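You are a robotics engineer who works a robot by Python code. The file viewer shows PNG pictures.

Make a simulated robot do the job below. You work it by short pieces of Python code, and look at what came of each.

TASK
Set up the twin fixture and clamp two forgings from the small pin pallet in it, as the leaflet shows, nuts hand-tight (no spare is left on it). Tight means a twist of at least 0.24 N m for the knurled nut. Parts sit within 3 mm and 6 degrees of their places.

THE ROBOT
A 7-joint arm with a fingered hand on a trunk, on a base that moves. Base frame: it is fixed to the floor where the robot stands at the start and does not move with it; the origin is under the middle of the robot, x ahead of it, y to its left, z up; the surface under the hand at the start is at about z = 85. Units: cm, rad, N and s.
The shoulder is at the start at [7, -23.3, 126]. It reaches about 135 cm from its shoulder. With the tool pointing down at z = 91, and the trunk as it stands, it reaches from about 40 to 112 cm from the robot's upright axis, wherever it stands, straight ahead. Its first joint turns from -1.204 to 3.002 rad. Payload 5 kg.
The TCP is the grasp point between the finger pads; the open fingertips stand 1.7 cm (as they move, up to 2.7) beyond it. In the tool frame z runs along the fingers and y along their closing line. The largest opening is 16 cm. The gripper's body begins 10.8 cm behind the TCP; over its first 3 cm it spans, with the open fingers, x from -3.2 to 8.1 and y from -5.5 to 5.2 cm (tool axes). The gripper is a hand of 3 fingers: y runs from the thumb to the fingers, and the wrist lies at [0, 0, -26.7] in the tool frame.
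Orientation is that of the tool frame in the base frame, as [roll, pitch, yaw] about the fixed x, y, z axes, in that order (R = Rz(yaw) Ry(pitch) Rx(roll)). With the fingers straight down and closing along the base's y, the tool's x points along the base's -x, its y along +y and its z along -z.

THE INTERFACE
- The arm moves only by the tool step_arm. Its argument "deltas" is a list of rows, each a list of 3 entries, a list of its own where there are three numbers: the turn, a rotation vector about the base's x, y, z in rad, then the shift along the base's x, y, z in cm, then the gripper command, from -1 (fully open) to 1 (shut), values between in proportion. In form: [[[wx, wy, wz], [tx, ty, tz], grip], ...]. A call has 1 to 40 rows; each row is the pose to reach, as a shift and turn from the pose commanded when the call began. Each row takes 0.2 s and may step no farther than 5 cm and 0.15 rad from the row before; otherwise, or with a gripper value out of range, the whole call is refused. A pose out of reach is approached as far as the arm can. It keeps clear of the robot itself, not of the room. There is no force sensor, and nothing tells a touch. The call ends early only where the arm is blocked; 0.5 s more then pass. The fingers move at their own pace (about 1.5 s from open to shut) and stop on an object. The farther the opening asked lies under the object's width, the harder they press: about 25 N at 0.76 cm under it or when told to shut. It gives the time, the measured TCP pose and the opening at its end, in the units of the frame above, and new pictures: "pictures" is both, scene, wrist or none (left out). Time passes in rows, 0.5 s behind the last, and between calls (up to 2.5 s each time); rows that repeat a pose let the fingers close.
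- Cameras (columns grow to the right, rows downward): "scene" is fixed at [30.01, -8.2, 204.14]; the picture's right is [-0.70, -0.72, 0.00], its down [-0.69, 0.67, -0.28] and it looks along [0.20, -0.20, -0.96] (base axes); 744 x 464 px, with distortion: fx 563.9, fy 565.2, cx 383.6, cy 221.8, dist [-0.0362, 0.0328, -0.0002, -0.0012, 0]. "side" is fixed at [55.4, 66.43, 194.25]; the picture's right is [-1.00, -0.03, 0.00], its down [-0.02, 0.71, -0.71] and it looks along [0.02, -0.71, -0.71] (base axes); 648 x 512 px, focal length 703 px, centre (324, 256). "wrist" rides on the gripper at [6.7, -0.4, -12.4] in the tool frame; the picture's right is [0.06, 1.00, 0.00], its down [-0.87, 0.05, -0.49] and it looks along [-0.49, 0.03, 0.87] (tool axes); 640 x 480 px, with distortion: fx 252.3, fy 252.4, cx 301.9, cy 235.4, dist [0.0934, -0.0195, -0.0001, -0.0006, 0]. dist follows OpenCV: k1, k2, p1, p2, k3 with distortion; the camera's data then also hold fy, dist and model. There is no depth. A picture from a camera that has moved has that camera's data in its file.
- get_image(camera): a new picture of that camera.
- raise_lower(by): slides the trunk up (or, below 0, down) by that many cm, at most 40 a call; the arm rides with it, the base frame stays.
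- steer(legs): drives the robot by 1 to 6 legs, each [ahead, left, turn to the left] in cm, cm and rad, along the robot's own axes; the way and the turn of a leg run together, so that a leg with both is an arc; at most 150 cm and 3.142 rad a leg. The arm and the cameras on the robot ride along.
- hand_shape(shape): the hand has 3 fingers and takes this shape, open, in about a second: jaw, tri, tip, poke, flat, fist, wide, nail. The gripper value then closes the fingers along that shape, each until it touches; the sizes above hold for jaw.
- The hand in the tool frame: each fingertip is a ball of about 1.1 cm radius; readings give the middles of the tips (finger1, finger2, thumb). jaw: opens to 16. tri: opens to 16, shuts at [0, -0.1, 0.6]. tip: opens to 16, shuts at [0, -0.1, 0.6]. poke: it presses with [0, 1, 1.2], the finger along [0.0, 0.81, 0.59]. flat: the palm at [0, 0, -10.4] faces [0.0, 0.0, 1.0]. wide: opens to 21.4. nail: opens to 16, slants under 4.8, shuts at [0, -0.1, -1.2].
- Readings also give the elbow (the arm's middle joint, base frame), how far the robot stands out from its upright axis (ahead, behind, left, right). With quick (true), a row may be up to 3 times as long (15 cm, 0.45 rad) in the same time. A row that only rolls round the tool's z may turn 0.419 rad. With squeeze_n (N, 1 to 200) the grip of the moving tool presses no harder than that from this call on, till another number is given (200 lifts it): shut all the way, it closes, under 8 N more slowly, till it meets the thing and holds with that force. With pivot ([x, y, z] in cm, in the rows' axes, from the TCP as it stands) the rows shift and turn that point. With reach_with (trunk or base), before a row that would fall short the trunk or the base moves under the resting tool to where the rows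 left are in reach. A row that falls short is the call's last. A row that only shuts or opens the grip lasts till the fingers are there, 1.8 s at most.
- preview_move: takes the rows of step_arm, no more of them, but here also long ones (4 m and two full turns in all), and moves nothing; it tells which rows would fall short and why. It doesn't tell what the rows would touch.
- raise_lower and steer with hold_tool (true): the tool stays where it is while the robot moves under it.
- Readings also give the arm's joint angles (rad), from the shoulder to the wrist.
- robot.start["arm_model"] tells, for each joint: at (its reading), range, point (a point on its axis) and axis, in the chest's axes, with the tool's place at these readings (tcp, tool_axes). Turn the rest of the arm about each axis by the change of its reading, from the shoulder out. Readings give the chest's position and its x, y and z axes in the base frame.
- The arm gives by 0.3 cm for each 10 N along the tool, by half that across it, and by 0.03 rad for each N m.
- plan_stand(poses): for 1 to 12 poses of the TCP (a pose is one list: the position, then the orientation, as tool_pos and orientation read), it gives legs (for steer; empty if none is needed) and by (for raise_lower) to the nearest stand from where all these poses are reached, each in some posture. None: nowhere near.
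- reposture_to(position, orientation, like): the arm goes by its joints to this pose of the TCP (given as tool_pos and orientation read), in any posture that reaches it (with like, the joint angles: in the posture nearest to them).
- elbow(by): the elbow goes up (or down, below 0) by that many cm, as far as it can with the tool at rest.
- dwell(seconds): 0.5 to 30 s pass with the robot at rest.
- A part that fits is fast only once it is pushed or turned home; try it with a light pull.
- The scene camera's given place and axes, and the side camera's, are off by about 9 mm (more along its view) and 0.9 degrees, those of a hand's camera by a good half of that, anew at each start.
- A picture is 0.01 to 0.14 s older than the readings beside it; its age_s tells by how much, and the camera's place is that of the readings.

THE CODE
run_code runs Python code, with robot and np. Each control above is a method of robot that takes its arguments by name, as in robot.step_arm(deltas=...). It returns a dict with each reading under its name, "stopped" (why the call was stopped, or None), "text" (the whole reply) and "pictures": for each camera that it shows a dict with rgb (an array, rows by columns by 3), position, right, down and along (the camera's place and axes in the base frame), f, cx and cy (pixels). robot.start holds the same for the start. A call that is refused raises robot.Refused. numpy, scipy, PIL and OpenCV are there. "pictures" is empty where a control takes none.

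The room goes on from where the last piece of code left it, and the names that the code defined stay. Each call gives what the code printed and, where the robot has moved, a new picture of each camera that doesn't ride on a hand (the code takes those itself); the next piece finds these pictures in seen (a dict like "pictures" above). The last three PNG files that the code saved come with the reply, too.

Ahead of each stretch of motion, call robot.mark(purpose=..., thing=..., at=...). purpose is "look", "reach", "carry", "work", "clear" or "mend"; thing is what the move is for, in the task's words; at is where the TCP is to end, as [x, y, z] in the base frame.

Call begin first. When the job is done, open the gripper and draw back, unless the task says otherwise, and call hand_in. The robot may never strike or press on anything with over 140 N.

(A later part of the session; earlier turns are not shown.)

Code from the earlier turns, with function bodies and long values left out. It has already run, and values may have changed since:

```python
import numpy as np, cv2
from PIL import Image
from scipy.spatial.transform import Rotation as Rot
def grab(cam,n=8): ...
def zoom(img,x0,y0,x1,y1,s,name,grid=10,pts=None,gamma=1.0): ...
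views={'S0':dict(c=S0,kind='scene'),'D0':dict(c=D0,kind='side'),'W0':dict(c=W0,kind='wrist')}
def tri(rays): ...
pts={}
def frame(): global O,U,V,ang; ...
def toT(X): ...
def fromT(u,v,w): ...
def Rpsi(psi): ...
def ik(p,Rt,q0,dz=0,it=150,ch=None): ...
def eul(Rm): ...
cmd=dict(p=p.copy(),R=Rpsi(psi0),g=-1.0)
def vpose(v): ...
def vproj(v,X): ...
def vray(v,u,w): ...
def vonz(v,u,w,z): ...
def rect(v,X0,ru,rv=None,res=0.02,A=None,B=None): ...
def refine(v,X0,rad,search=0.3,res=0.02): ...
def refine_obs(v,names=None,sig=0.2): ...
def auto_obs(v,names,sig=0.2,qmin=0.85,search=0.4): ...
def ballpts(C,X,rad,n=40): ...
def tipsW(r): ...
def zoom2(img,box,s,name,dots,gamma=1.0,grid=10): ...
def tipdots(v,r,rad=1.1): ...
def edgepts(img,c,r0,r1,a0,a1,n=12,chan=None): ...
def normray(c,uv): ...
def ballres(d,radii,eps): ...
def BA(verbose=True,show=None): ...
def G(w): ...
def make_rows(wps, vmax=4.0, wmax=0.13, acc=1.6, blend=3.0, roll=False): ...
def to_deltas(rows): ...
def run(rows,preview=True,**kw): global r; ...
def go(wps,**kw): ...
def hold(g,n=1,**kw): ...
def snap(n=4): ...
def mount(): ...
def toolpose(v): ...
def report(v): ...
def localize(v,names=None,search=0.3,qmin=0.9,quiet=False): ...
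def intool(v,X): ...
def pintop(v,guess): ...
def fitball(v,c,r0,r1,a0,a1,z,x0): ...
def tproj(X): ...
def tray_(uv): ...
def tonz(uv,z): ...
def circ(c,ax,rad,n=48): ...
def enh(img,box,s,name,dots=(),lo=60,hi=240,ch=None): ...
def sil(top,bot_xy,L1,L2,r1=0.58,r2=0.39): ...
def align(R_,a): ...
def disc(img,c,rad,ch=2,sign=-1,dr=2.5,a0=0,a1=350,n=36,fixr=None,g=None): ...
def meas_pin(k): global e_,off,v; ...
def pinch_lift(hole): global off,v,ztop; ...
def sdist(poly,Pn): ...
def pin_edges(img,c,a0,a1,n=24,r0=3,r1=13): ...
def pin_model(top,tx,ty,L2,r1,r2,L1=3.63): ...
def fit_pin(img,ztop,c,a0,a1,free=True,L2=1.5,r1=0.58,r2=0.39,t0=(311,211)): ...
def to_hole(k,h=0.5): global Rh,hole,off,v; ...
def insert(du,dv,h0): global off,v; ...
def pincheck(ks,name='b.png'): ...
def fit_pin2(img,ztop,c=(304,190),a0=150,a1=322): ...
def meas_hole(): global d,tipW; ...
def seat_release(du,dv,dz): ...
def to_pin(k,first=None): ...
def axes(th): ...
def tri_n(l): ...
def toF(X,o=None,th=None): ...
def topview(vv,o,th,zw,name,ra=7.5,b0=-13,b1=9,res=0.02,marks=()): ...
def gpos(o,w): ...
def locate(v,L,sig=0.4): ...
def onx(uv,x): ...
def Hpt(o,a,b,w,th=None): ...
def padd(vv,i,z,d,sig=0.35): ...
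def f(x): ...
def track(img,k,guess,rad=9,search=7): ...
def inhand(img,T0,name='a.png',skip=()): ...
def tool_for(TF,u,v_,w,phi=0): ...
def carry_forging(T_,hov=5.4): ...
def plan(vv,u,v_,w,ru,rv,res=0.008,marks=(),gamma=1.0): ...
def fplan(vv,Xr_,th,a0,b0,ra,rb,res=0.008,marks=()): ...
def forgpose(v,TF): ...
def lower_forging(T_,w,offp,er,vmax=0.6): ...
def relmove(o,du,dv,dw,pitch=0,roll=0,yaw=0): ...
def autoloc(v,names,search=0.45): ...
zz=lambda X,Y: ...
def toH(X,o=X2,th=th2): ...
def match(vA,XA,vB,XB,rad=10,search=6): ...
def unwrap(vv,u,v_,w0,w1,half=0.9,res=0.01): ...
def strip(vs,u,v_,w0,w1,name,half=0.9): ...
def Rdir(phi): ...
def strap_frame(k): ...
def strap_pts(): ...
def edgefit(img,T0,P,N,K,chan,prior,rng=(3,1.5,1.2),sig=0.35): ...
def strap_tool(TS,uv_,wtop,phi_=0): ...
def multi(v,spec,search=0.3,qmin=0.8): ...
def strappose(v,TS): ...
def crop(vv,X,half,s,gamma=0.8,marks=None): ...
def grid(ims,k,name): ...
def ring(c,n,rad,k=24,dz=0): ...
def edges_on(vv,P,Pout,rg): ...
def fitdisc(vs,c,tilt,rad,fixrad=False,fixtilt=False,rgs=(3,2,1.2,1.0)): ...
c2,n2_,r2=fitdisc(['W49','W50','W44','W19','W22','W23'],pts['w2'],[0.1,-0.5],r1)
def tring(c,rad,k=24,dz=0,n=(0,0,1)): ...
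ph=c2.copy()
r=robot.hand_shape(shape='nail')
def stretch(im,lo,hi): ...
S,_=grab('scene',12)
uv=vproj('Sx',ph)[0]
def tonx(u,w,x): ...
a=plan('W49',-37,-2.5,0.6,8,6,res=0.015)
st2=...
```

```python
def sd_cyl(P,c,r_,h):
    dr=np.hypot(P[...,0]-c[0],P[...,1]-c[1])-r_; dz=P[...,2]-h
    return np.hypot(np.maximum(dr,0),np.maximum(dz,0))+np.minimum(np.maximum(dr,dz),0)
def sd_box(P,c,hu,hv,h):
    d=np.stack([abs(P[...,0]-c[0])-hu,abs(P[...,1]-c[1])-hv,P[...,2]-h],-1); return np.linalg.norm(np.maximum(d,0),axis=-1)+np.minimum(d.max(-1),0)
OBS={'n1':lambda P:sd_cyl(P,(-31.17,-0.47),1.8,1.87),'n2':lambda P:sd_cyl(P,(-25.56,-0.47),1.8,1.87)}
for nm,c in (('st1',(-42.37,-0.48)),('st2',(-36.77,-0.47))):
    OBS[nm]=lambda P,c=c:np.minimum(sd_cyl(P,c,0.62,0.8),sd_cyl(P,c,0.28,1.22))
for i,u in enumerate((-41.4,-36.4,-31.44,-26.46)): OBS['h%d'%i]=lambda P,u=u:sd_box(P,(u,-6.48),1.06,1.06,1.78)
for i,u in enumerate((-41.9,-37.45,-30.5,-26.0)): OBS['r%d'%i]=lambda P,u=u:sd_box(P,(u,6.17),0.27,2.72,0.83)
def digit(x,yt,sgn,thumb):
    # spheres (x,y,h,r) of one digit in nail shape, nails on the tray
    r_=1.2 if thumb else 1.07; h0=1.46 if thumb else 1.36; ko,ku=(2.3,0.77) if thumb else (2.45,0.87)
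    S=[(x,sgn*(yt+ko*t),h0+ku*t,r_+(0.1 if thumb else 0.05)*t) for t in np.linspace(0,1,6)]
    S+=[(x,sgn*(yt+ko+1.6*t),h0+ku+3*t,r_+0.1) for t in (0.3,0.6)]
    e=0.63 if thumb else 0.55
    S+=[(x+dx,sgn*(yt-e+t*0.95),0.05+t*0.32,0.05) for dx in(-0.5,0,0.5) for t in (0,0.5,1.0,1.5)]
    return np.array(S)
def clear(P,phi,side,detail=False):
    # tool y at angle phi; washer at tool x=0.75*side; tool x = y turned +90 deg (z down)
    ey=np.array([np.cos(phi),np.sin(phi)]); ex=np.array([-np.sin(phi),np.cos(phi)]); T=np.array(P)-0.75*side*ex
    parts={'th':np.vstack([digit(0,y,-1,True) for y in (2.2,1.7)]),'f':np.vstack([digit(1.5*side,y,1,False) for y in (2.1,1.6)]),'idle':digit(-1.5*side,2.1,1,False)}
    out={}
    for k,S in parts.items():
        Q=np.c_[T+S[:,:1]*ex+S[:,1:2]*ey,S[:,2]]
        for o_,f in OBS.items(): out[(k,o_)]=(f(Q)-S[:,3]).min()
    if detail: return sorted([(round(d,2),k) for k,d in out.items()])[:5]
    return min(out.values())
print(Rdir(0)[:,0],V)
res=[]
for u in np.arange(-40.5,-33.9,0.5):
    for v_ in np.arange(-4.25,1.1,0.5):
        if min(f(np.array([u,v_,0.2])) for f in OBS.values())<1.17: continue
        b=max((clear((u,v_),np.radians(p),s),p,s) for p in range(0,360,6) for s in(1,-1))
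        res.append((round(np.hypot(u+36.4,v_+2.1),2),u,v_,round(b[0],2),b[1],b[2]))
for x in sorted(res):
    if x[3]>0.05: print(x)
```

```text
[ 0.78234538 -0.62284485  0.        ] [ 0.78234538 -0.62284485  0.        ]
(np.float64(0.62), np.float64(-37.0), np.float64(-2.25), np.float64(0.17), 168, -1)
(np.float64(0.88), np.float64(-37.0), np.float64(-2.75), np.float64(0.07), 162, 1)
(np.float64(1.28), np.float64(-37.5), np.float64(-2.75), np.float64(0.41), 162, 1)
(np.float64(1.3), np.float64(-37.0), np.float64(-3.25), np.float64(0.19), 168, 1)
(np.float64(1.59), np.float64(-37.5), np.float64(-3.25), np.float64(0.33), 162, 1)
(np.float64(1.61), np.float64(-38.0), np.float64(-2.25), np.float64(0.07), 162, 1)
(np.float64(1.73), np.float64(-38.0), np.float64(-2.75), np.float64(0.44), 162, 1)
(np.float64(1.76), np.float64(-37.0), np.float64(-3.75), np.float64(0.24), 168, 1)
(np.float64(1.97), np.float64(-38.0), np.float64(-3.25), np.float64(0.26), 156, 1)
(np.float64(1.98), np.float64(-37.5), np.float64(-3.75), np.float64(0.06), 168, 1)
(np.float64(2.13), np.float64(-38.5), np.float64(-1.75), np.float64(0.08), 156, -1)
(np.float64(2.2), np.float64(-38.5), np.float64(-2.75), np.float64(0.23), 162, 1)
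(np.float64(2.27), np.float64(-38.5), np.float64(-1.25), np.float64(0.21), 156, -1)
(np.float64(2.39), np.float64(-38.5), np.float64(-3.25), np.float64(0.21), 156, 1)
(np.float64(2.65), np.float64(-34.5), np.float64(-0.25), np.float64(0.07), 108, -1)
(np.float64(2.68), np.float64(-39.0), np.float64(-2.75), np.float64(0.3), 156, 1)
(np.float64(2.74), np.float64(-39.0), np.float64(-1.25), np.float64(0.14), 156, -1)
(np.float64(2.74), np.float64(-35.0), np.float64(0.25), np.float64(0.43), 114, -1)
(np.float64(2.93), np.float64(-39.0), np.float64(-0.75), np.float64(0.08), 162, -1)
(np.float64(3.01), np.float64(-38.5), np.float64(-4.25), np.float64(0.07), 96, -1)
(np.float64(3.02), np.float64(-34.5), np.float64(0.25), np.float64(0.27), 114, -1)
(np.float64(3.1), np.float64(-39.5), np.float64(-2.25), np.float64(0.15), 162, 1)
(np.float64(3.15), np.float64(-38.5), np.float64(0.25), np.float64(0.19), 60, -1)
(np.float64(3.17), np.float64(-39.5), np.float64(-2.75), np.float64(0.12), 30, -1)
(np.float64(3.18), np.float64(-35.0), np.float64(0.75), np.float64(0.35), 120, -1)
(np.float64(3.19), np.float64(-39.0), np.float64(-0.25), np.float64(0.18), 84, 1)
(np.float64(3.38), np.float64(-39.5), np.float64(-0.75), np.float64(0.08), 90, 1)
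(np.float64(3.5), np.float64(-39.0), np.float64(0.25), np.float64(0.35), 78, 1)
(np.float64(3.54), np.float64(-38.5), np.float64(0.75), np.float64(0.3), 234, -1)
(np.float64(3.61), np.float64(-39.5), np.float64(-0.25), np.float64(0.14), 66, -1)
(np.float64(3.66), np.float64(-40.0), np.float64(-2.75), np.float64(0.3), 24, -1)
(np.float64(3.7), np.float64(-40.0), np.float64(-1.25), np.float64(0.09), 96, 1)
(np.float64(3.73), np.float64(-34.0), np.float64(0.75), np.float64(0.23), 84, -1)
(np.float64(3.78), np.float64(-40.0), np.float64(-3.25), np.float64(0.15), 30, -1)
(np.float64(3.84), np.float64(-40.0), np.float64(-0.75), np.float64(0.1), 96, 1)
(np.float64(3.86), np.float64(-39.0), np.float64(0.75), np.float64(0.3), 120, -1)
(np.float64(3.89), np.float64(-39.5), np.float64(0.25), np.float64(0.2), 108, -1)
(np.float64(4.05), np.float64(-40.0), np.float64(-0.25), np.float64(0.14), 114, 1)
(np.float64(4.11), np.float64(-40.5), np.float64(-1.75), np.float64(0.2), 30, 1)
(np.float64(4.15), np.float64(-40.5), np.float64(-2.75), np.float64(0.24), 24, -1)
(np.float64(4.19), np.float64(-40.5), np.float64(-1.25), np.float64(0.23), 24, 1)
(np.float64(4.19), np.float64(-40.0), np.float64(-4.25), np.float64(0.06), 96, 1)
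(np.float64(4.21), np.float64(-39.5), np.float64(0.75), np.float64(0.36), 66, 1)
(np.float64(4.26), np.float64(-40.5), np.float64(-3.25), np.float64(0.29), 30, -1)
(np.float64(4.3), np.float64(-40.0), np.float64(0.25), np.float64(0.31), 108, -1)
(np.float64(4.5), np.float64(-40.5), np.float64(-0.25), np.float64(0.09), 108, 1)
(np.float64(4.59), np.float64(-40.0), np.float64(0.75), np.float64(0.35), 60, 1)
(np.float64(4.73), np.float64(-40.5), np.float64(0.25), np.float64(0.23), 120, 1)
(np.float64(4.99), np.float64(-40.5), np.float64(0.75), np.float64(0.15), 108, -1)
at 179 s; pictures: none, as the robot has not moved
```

```python
for side in (-1,1):
    print('side',side)
    for v_ in np.arange(-2.0,-3.3,-0.2):
        row=[]
        for u in np.arange(-38.4,-36.3,0.2):
            if OBS['st2'](np.array([u,v_,0.2]))<1.16: row.append('    --    '); continue
            b=max((clear((u,v_),np.radians(p),side),p) for p in range(148,180,2)); row.append('%5.2f@%3d '%b)
        print('%.1f'%v_,''.join(row))
print(np.arange(-38.4,-36.3,0.2).round(1))
print(clear((-37.1,-2.3),np.radians(168),-1,True)); print(clear((-37.6,-2.6),np.radians(162),1,True))
# thumb alone as pusher: nail edge 1.25 from the leaning washer's centre, lateral offset d (+ = toward -V)
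for p in (150,156,162,168,174):
    row=[]
    for d in (-0.75,-0.5,-0.25,0,0.25,0.5,0.75):
        phi=np.radians(p); ey=np.array([np.cos(phi),np.sin(phi)]); ex=np.array([-np.sin(phi),np.cos(phi)])
        S=digit(d,1.165+0.25+0.63,-1,True); Q=np.c_[np.array([-36.4,-2.05])+S[:,:1]*ex+S[:,1:2]*ey,S[:,2]]
        c_=min(((f(Q)-S[:,3]).min(),k) for k,f in OBS.items()); row.append('%5.2f %-4s'%c_)
    print(p,' '.join(row))
```

```text
side -1
-2.0 -0.10@158 -0.02@158  0.08@158  0.17@158     --        --        --        --        --        --        --    
-2.2 -0.16@178 -0.10@158 -0.01@158  0.06@158  0.15@158  0.12@160  0.14@164     --        --        --        --    
-2.4 -0.15@176 -0.14@174 -0.10@174 -0.05@174  0.03@160  0.03@162  0.09@172  0.18@170  0.18@170  0.08@172 -0.00@174 
-2.6 -0.18@170 -0.16@170 -0.10@170 -0.08@168 -0.04@162  0.02@168  0.02@168  0.05@170  0.05@170  0.08@170  0.01@170 
-2.8 -0.20@166 -0.16@166 -0.13@166 -0.13@166 -0.09@164 -0.12@168 -0.15@168 -0.15@170 -0.14@170 -0.11@170 -0.11@170 
-3.0 -0.39@166 -0.33@166 -0.33@166 -0.33@166 -0.27@164 -0.26@166 -0.31@168 -0.35@170 -0.34@170 -0.29@170 -0.29@170 
-3.2 -0.58@166 -0.53@166 -0.53@166 -0.53@166 -0.46@164 -0.42@166 -0.50@162 -0.54@158 -0.54@170 -0.47@170 -0.47@170 
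side 1
-2.0 -0.16@160 -0.12@160 -0.08@160 -0.04@160     --        --        --        --        --        --        --    
-2.2  0.00@160  0.02@160  0.05@160  0.11@162  0.07@160  0.05@160  0.09@158     --        --        --        --    
-2.4  0.16@160  0.16@160  0.19@162  0.26@162  0.18@162  0.21@160  0.20@158  0.09@158 -0.05@158 -0.13@160 -0.24@160 
-2.6  0.32@160  0.32@160  0.36@162  0.41@162  0.34@162  0.35@160  0.22@160  0.06@160 -0.04@162 -0.18@162 -0.29@164 
-2.8  0.37@160  0.47@160  0.45@160  0.50@162  0.50@162  0.40@162  0.23@162  0.08@164 -0.04@164 -0.19@164 -0.28@166 
-3.0  0.41@156  0.46@158  0.48@158  0.52@160  0.49@162  0.43@164  0.27@164  0.11@166  0.00@166 -0.16@166 -0.25@168 
-3.2  0.28@156  0.36@156  0.38@158  0.37@160  0.39@162  0.39@164  0.35@166  0.17@166  0.07@168 -0.09@168 -0.19@170 
[-38.4 -38.2 -38.  -37.8 -37.6 -37.4 -37.2 -37.  -36.8 -36.6 -36.4]
[(np.float64(0.11), ('f', 'st1')), (np.float64(0.26), ('th', 'h2')), (np.float64(0.33), ('f', 'st2')), (np.float64(0.4), ('idle', 'h0')), (np.float64(0.71), ('th', 'h1'))]
[(np.float64(0.34), ('th', 'n1')), (np.float64(0.42), ('f', 'st1')), (np.float64(0.51), ('th', 'st2')), (np.float64(0.64), ('idle', 'st2')), (np.float64(0.73), ('idle', 'st1'))]
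150  0.17 n1    0.39 h2    0.18 h2   -0.01 h2   -0.19 h2   -0.33 h2   -0.43 h2  
156 -0.23 n1    0.02 n1    0.26 n1    0.36 h2    0.15 h2   -0.06 h2   -0.25 h2  
162 -0.62 n1   -0.40 n1   -0.17 n1    0.07 n1    0.31 n1    0.32 h2    0.09 h2  
168 -0.93 n1   -0.78 n1   -0.58 n1   -0.36 n1   -0.13 n1    0.11 n1    0.35 n1  
174 -1.07 n1   -1.00 n1   -0.89 n1   -0.74 n1   -0.54 n1   -0.32 n1   -0.09 n1
at 179 s; pictures: none, as the robot has not moved
```

```python
res=[]
for u in np.arange(-43.5,-37.9,0.25):
    for v_ in np.arange(-4.2,-1.3,0.2):
        if min(f(np.array([u,v_,0.2])) for f in OBS.values())<1.3: continue
        b=max((clear((u,v_),np.radians(p),s),p,s) for p in range(-36,64,3) for s in(1,-1))
        res.append((round(float(b[0]),2),round(float(u),2),round(float(v_),2),b[1],b[2]))
for x in sorted(res,reverse=True)[:25]: print(x)
b=sorted(res,reverse=True)[0]; print(clear(b[1:3],np.radians(b[3]),b[4],True))
print(views['W1']['c'].get('r',{}).get('fingertips'), robot.start['fingertips'])
```

```text
(0.57, -41.5, -2.8, 18, -1)
(0.53, -41.25, -3.0, 21, -1)
(0.52, -41.25, -3.4, 24, -1)
(0.51, -41.25, -3.2, 24, -1)
(0.51, -41.75, -2.6, 15, -1)
(0.5, -41.0, -3.4, 27, -1)
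(0.5, -41.75, -2.8, 15, -1)
(0.49, -41.0, -3.2, 24, -1)
(0.48, -41.0, -3.6, 27, -1)
(0.47, -41.5, -3.0, 21, -1)
(0.45, -40.75, -3.4, 27, -1)
(0.45, -41.25, -2.8, 18, -1)
(0.45, -41.5, -3.2, 21, -1)
(0.44, -41.5, -3.4, 21, -1)
(0.44, -42.0, -2.6, 12, -1)
(0.43, -40.5, -3.2, 27, -1)
(0.43, -40.75, -2.8, 21, -1)
(0.43, -41.25, -3.6, 24, -1)
(0.43, -42.0, -2.4, 12, -1)
(0.42, -40.75, -3.0, 24, -1)
(0.42, -41.0, -3.0, 21, -1)
(0.42, -41.25, -3.8, 27, -1)
(0.42, -41.5, -2.6, 18, -1)
(0.41, -41.0, -2.8, 21, -1)
(0.41, -41.75, -3.0, 15, -1)
[(np.float64(0.57), ('idle', 'st2')), (np.float64(0.58), ('f', 'st2')), (np.float64(0.63), ('idle', 'st1')), (np.float64(0.65), ('th', 'st1')), (np.float64(1.4), ('f', 'h0'))]
[[1.51, 9.02, 0.6], [-1.51, 9.03, 0.53], [-0.02, -9.15, 0.59]] [[1.53, 8.93, 0.66], [-1.46, 9.02, 0.59], [-0.02, -9.15, 0.59]]
at 179 s; pictures: none, as the robot has not moved
```

```python
phiN=np.radians(24); R0n=Rdir(phiN)
RD=Rot.from_rotvec(R0n[:,0]*np.radians(8)).as_matrix()@R0n
if (RD@np.array([0,-1,0]))[2]>0: RD=Rot.from_rotvec(-R0n[:,0]*np.radians(8)).as_matrix()@R0n
TH=np.array([-0.02,-9.12,0.56])
Bc=c2+1.08*n2_
ph=Bc+[0,0,1.3]-RD@TH-np.array([0.02,0.02,0.04])
print(toT(ph),[toT(ph+RD@np.array(t)).round(1) for t in ([1.5,9.05,0.6],[-1.5,9.05,0.6])])
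robot.mark(purpose='reach',thing='second washer',at=[float(a) for a in ph-[0,0,1.3]])
go([(ph+[0,0,1.2],RD,-1.0),(ph,RD,-1.0)],vmax=1.5,acc=0.6,blend=0.6)
v=snap(6); img=views[v]['c']['rgb']
L=multi(v,{'T1':0.68,'T2':0.68,'T3':0.68,'T4':0.68,'n1':0.65,'n2':0.65,'F1':0.68,'F4':0.68},search=0.4); off=locate(v,L,0.3)
p_,R_=toolpose(v); print('thumb',toT(p_+R_@np.array(r['fingertips'][2])).round(2),toT(p_+R_@TH).round(2),'target',toT(Bc).round(2))
Image.fromarray(img).resize((1280,960),Image.BICUBIC).save('a.png')
uvt=tproj(TH)[0]; rad=np.linalg.norm(tproj(TH+np.array([0,1.17,0]))[0]-uvt)
Cc=mount()[1]; d=(TH-Cc)/np.linalg.norm(TH-Cc)
zoom(img,int(uvt[0])-55,int(uvt[1])-50,int(uvt[0])+65,int(uvt[1])+50,10,'b.png',gamma=0.6,pts=np.vstack([tproj(tring(TH,1.17,16,n=d)),vproj(v,ring(c2,n2_,r2,16))]))
```

```text
[-28.09049687   1.10141549   3.75892085] [array([-20.4,   6.2,   4.4]), array([-19.2,   3.4,   4.4])]
t 181.7 stopped None pos [67.59, -15.24, 90.96] err [ 0.01 -0.05  0.08] [-0.     0.003 -0.004] w 15.88 tips [[1.5, 9.11, 0.62], [-1.52, 9.07, 0.63], [-0.03, -9.27, 0.44]] q [1.485, 0.503, -1.977, 1.515, -1.257, -0.094, -1.859]
T2 0.97 [412.4 116.4] [-0.6 -0.7]; T3 0.96 [294.8 298.8] [-0.6 -0.2]; n1 0.65 [246.3 202. ] [-1.4  1.6]; n2 0.97 [316.4 228.3] [-1.4 -0.4]; F1 0.92 [520.  146.4] [-0.1 -1.2]; F4 0.85 [354.4 337. ] [-0.1 -0.2]; 
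res [-0.1 -0.2  0.   0.   0.5  0.  -0.1  0.2 -0.2  0. ] [ 0.001  0.001 -0.001 -0.057 -0.08  -0.032]
W61 tool [ 67.55 -15.23  90.98] minus cmd [-0.03 -0.04  0.1 ] [ 0.0008  0.0064 -0.0041] minus reading [-0.04  0.01  0.02]
thumb [-36.37  -2.61   2.12] [-36.22  -2.53   2.02] target [-36.29  -2.56   0.68]
at 182 s; pictures: scene, side, a.png, b.png
```

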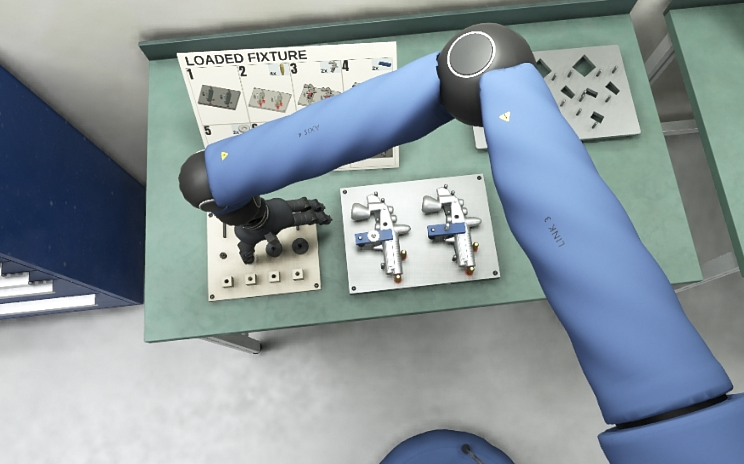

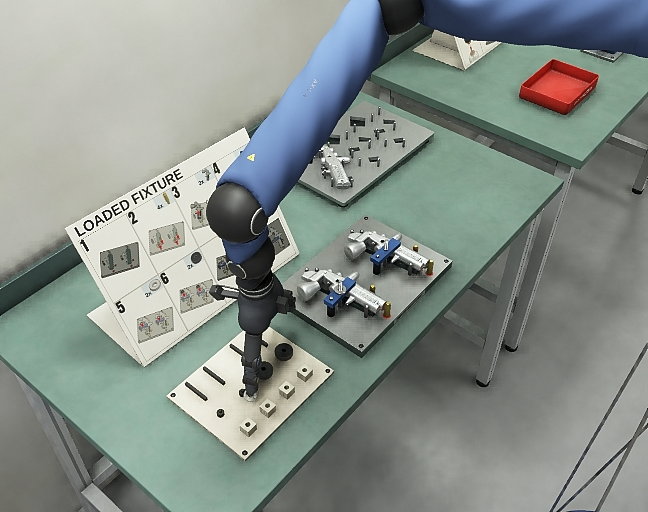

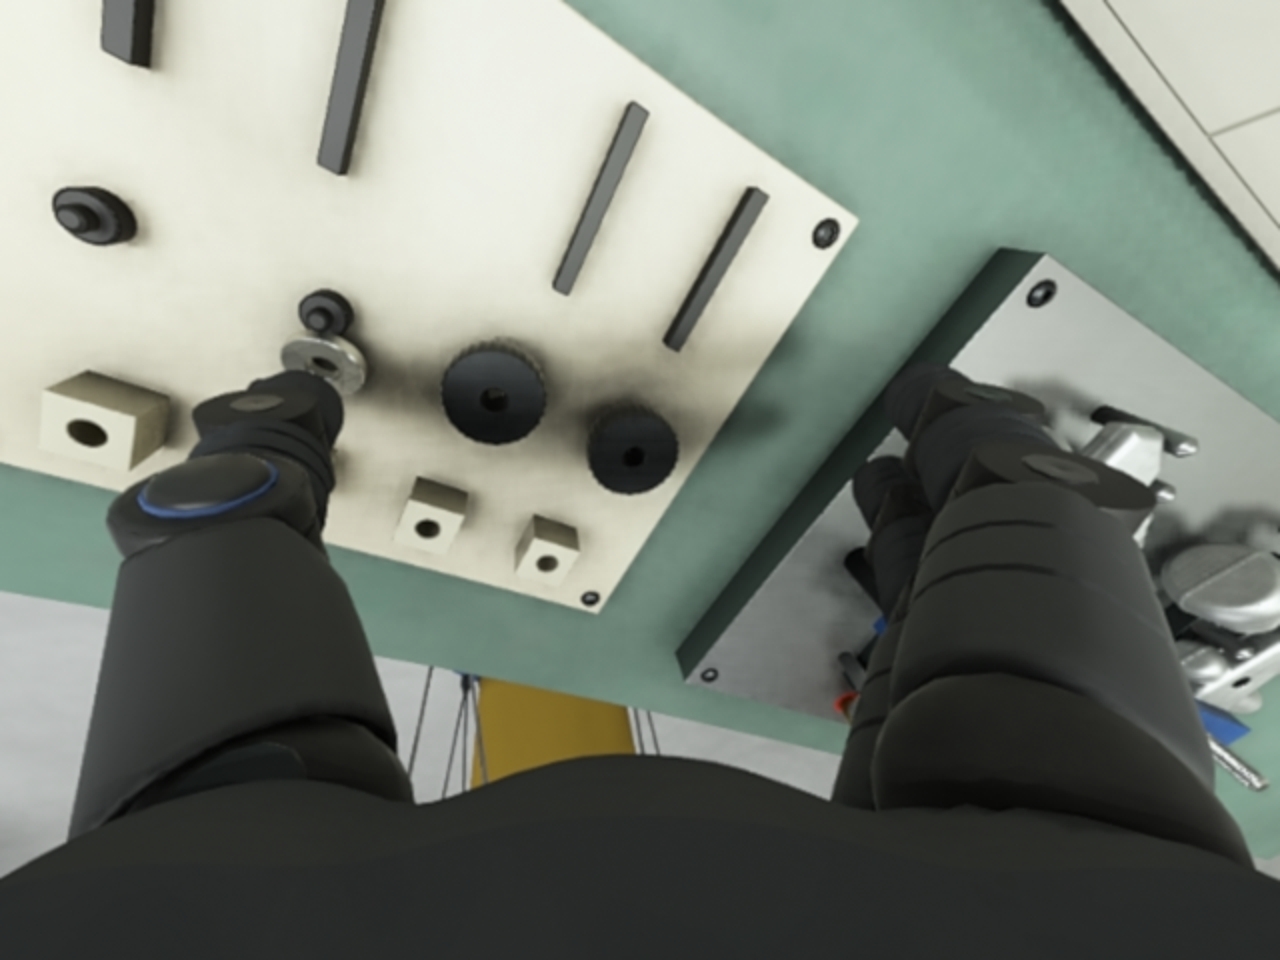

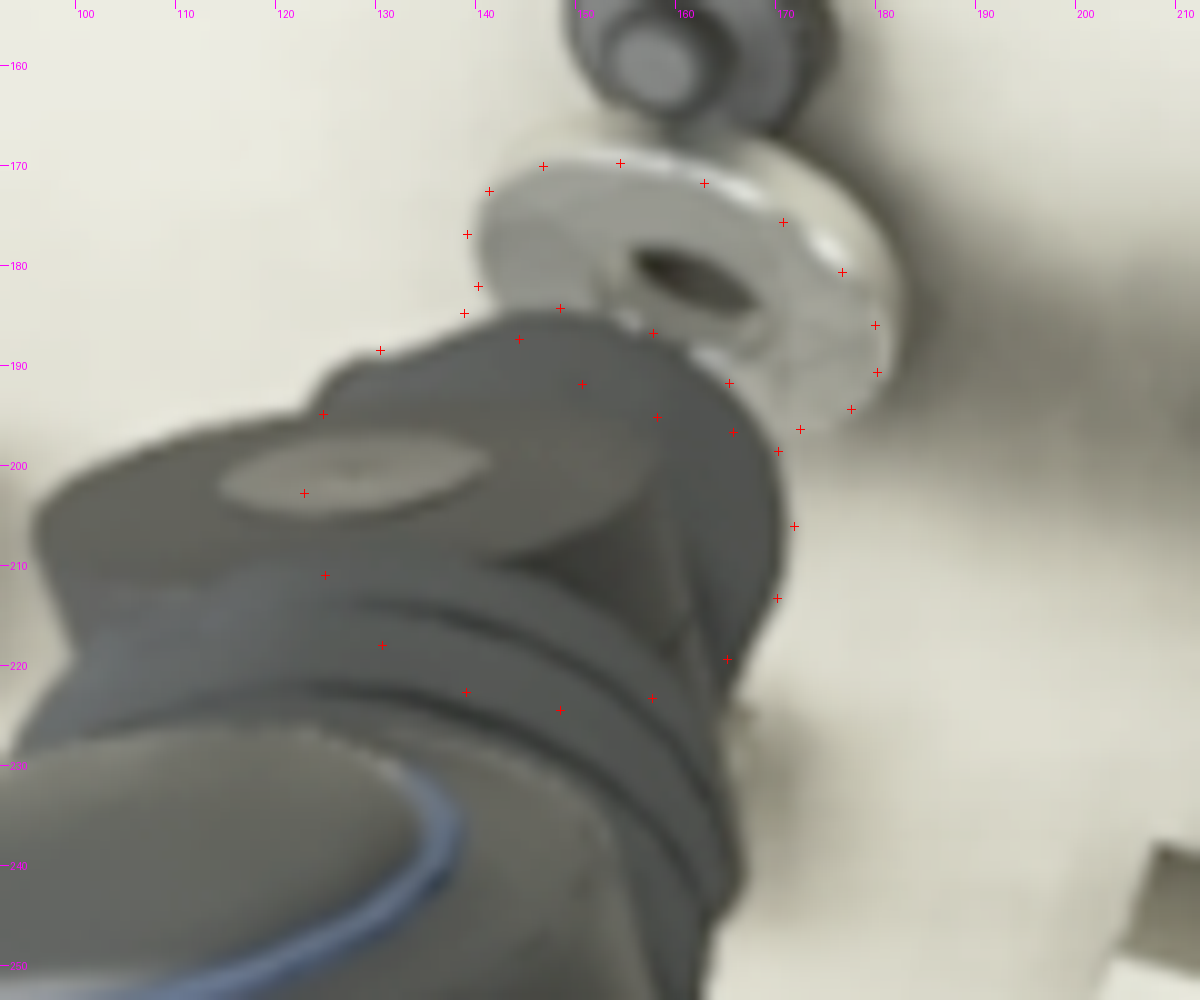

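```python
TH=np.array([-0.02,-9.16,0.53]); p_,R_=toolpose(v); B0=p_+R_@TH; print(toT(B0))
P0=cmd['p'].copy(); tp=lambda u,v_,w:P0+fromT(u,v_,w)-B0
robot.mark(purpose='work',thing='second washer',at=[float(a) for a in tp(-41.1,-3.2,0.17)])
W=[(-36.28,-2.55,1.7),(-36.29,-2.55,1.2),(-36.29,-2.555,0.85),(-36.29,-2.56,0.62),(-36.30,-2.62,0.40),(-36.34,-2.78,0.24),(-36.5,-2.97,0.17),(-36.85,-3.1,0.17),(-37.4,-3.16,0.17),(-38.1,-3.2,0.17),(-38.9,-3.2,0.17),(-39.7,-3.2,0.17),(-40.4,-3.2,0.17),(-40.9,-3.2,0.17),(-41.15,-3.2,0.17)]
run([(tp(*w_),RD,-1.0) for w_ in W])
v=snap(6); img=views[v]['c']['rgb']
L=multi(v,{'T2':0.68,'T3':0.68,'n1':0.65,'n2':0.65,'F1':0.68,'F4':0.68},search=0.4); off=locate(v,L,0.3)
p_,R_=toolpose(v); Bn=p_+R_@TH; print('thumb',toT(Bn).round(2))
cg=Bn.copy(); cg[2]=O[2]-0.73
zoom(img,int(uvt[0])-55,int(uvt[1])-50,int(uvt[0])+65,int(uvt[1])+50,10,'b.png',gamma=0.6,pts=vproj(v,ring(cg,np.array([0,0,1.]),r2,16)))
D,_=grab('side',8); views['Dx']=dict(c=D,kind='side'); uv=vproj('Dx',cg)[0]
zoom(D['rgb'],int(uv[0])-40,int(uv[1])-45,int(uv[0])+50,int(uv[1])+30,11,'c.png',gamma=0.8)
```

```text
[-36.26400055  -2.55097908   2.04724913]
t 185.0 stopped None pos [70.13, -11.02, 89.04] err [ 0.01 -0.06  0.03] [-0.001  0.004 -0.004] w 15.92 tips [[1.5, 9.11, 0.62], [-1.52, 9.07, 0.63], [-0.03, -9.27, 0.44]] q [1.454, 0.408, -1.969, 1.4, -1.251, -0.077, -1.873]
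T2 0.95 [488.7 143.9] [-0.1 -0. ]; T3 0.94 [345. 321.] [-0.4 -0. ]; n1 0.94 [318.6 230.4] [-0.7  0. ]; n2 0.97 [382.7 255.6] [-0.8 -0.4]; F1 0.88 [599.1 173.5] [ 0.5 -0.2]; F4 0.79 [402.3 359. ] [-0.   0.1]; 
res [-0.  -0.2 -0.  -0.   0.  -0.1  0.3  0.3 -0.1  0.1] [ 0.001  0.001  0.001 -0.022 -0.073 -0.018]
W62 tool [ 70.08 -10.95  89.06] minus cmd [-0.04  0.01  0.05] [ 0.0008  0.007  -0.004 ] minus reading [-0.05  0.07  0.02]
thumb [-41.19  -3.24   0.12]
at 185 s; pictures: scene, side, b.png, c.png
```

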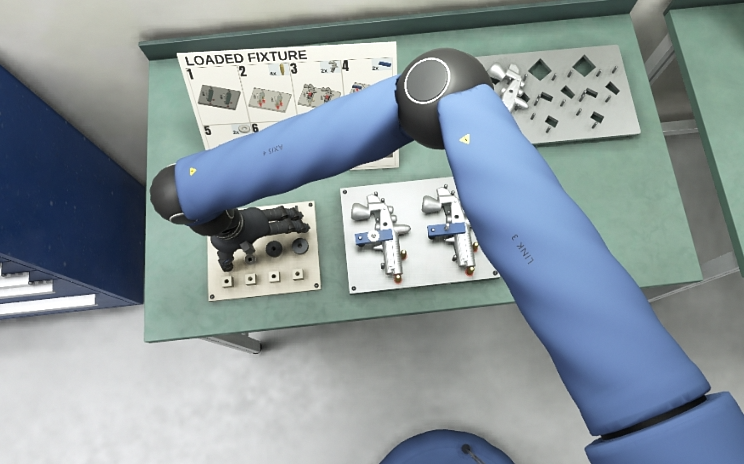

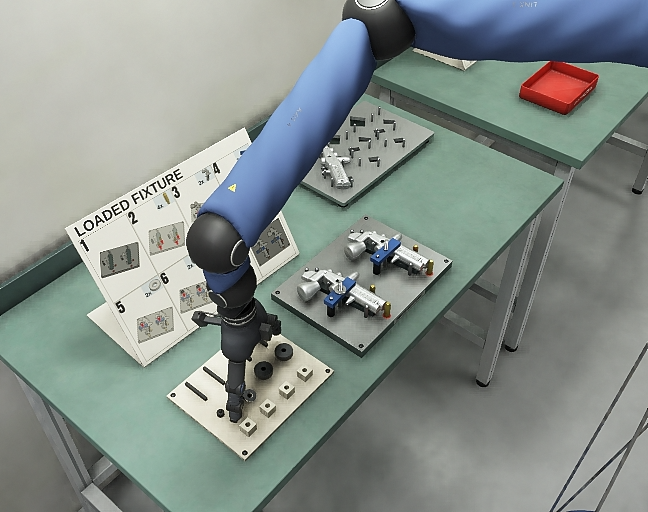

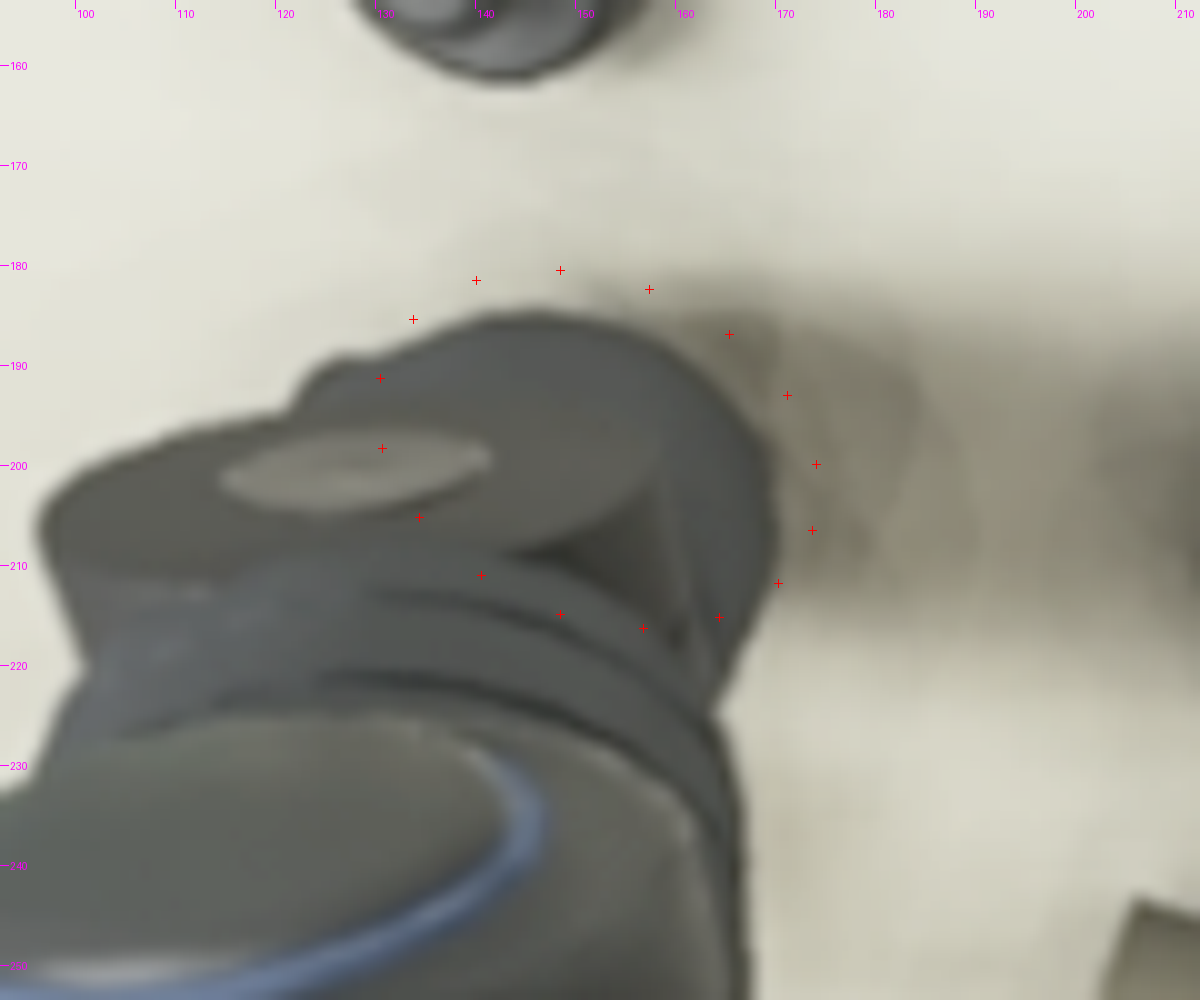

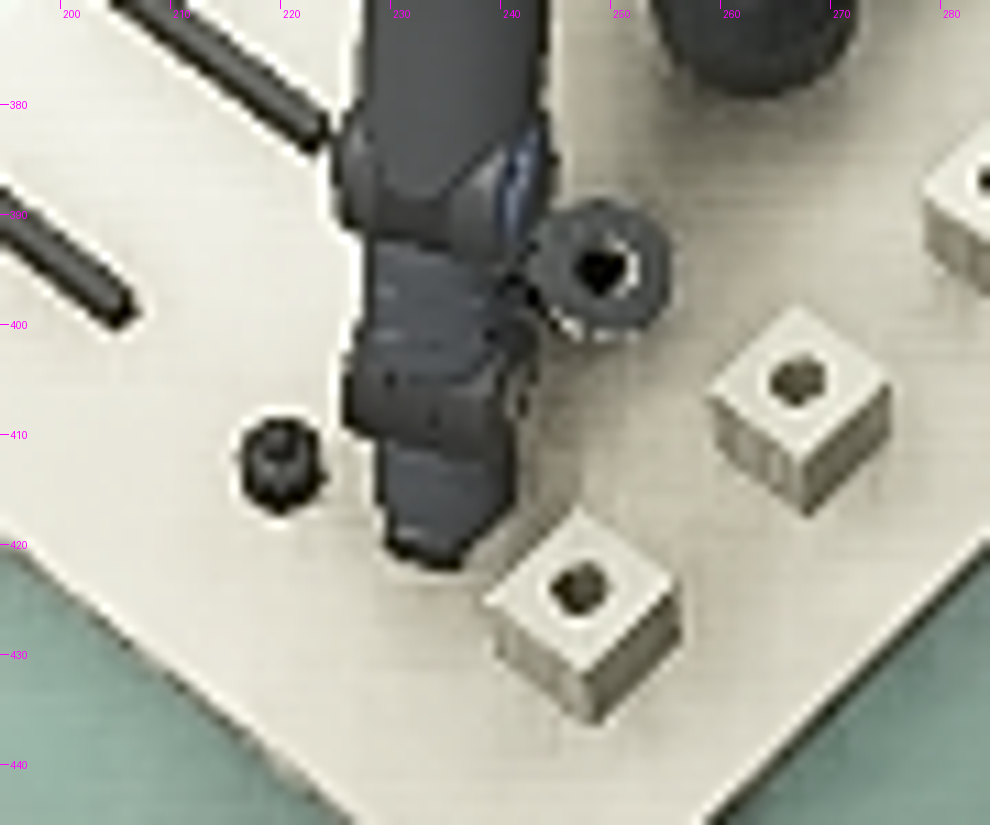

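```python
c2b,n2b,_=fitdisc([v],c2,[0.1,-0.44],1.167,fixrad=True)
uv=vproj(v,c2)[0]
zoom(img,int(uv[0])-45,int(uv[1])-45,int(uv[0])+45,int(uv[1])+35,12,'b.png',gamma=0.8,pts=np.vstack([vproj(v,ring(c2,n2_,r2,16)),vproj(v,ring(c2,n2_,r2,16,dz=-0.45))]))
Image.fromarray(img).resize((1280,960),Image.BICUBIC).save('a.png')
```

```text
disc [-36.553  -2.001  -0.073   0.051  -0.47    1.167] tilt deg 25.3 sd [0.014 0.065 0.134 0.014 0.016 0.001]
at 185 s; pictures: b.png, a.png
```

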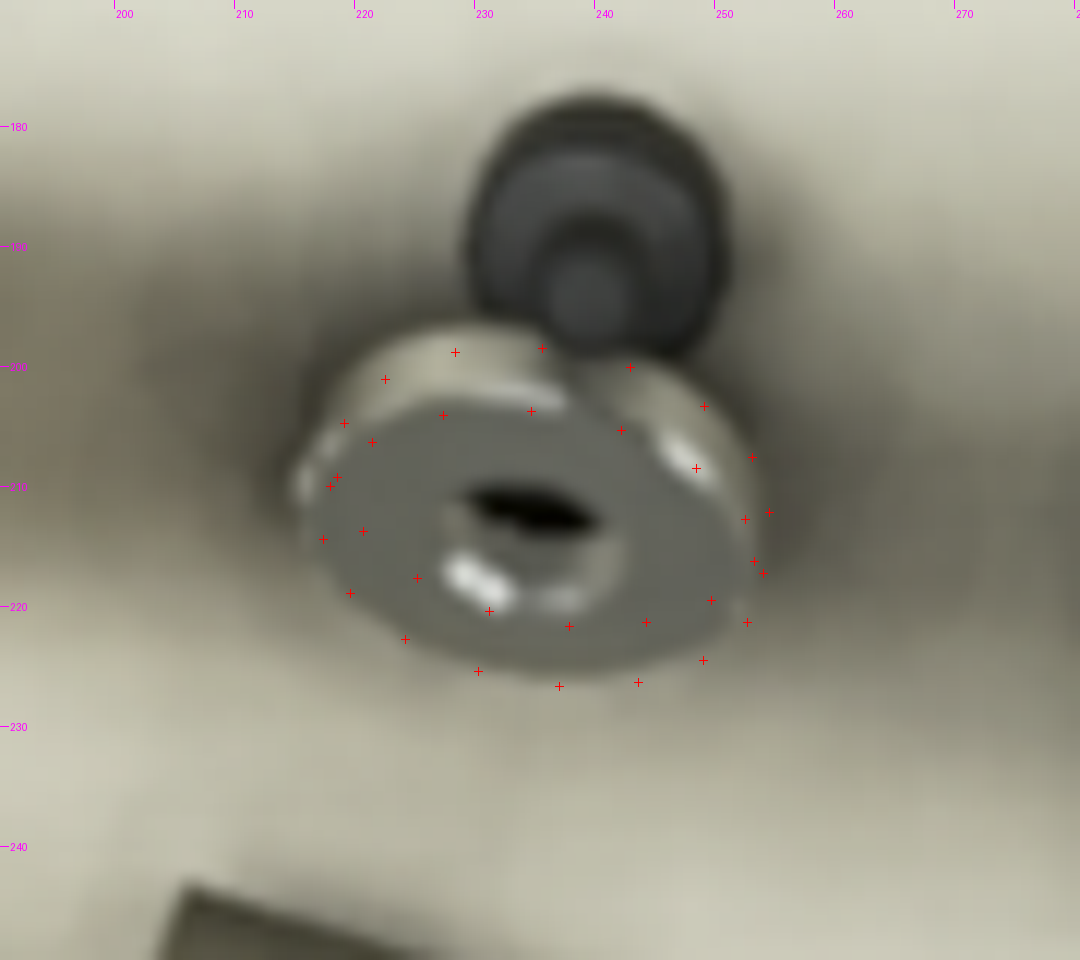

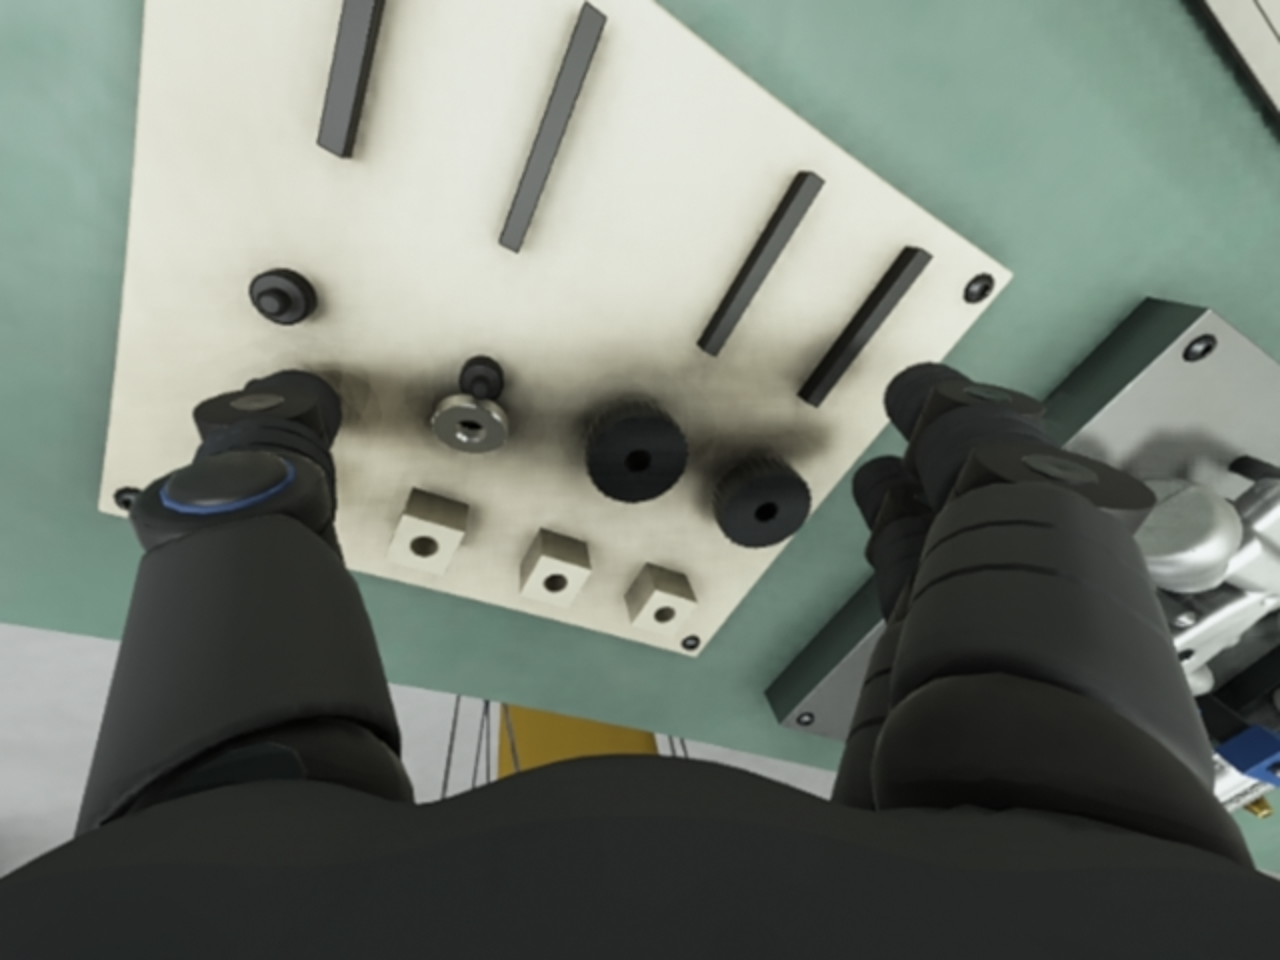

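```python
def tilted(phi,deg):
    R0_=Rdir(phi); R1=Rot.from_rotvec(R0_[:,0]*np.radians(deg)).as_matrix()@R0_
    return R1 if (R1@np.array([0,-1,0]))[2]*deg<0 else Rot.from_rotvec(-R0_[:,0]*np.radians(deg)).as_matrix()@R0_
RP=tilted(np.radians(12),18); TH=np.array([-0.02,-9.2,0.52])
Rerr=Rot.from_rotvec([0.0008,0.0065,-0.004]).as_matrix(); offp=np.array([-0.035,-0.01,0.07])
def thumb_at(u,v_,w,R_): return fromT(u,v_,w)-Rerr@R_@TH-offp
d=np.array([np.cos(np.radians(192)),np.sin(np.radians(192))]); s0=np.array([-34.1,-1.78])
robot.mark(purpose='mend',thing='second washer',at=[float(a) for a in thumb_at(*(s0+4.7*d),0.1,RP)])
go([(thumb_at(-41.0,-3.2,2.0,RD),RD,-1.0),(thumb_at(*s0,2.6,RP),RP,-1.0),(thumb_at(*s0,1.2,RP),RP,-1.0),(thumb_at(*s0,0.12,RP),RP,-1.0)],vmax=1.5,acc=0.45,blend=1.0)
v=snap(4); img=views[v]['c']['rgb']
L=multi(v,{'T2':0.68,'T3':0.68,'n1':0.65,'n2':0.65,'F1':0.68,'F4':0.68},search=0.4); off=locate(v,L,0.3)
p_,R_=toolpose(v); Bn=p_+R_@TH; print('thumb',toT(Bn).round(2))
zoom(img,int(uvt[0])-75,int(uvt[1])-60,int(uvt[0])+85,int(uvt[1])+50,8,'b.png',gamma=0.6,pts=vproj(v,ring(fromT(-36.46,-2.08,-0.3),n2b,r2,16)))
D,_=grab('side',8); views['Dx']=dict(c=D,kind='side'); uv=vproj('Dx',c2)[0]
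zoom(D['rgb'],int(uv[0])-45,int(uv[1])-45,int(uv[0])+45,int(uv[1])+35,11,'c.png',gamma=0.8)
```

```text
t 187.7 stopped None pos [65.12, -16.38, 90.54] err [-0.16 -0.02  0.01] [ 0.001 -0.     0.001] w 15.92 tips [[1.5, 9.11, 0.62], [-1.52, 9.07, 0.63], [-0.03, -9.27, 0.44]] q [1.571, 0.365, -2.194, 1.473, -1.267, 0.054, -1.571]
T2 0.97 [361.7  55.4] [ 0.1 -4.3]; T3 0.94 [290.5 286.2] [-0.6 -1.8]; n1 0.49 [204.4 197.3] [-1.7 -0.2]; n2 0.77 [292.5 207. ] [-0.2 -2.2]; F1 0.9 [480.4  62.9] [ 1.  -4.2]; F4 0.88 [360.  306.8] [-0.2 -1.6]; 
res [-0.1 -0.1  0.2  0.1  0.   0.2  0.  -0. ] [ 0.003 -0.     0.    -0.161  0.02  -0.014]
W63 tool [ 65.22 -16.32  90.59] minus cmd [-0.06  0.04  0.06] [-0.002   0.004  -0.0013] minus reading [0.1  0.06 0.05]
thumb [-34.12  -1.84   0.1 ]
at 188 s; pictures: scene, side, b.png, c.png
```

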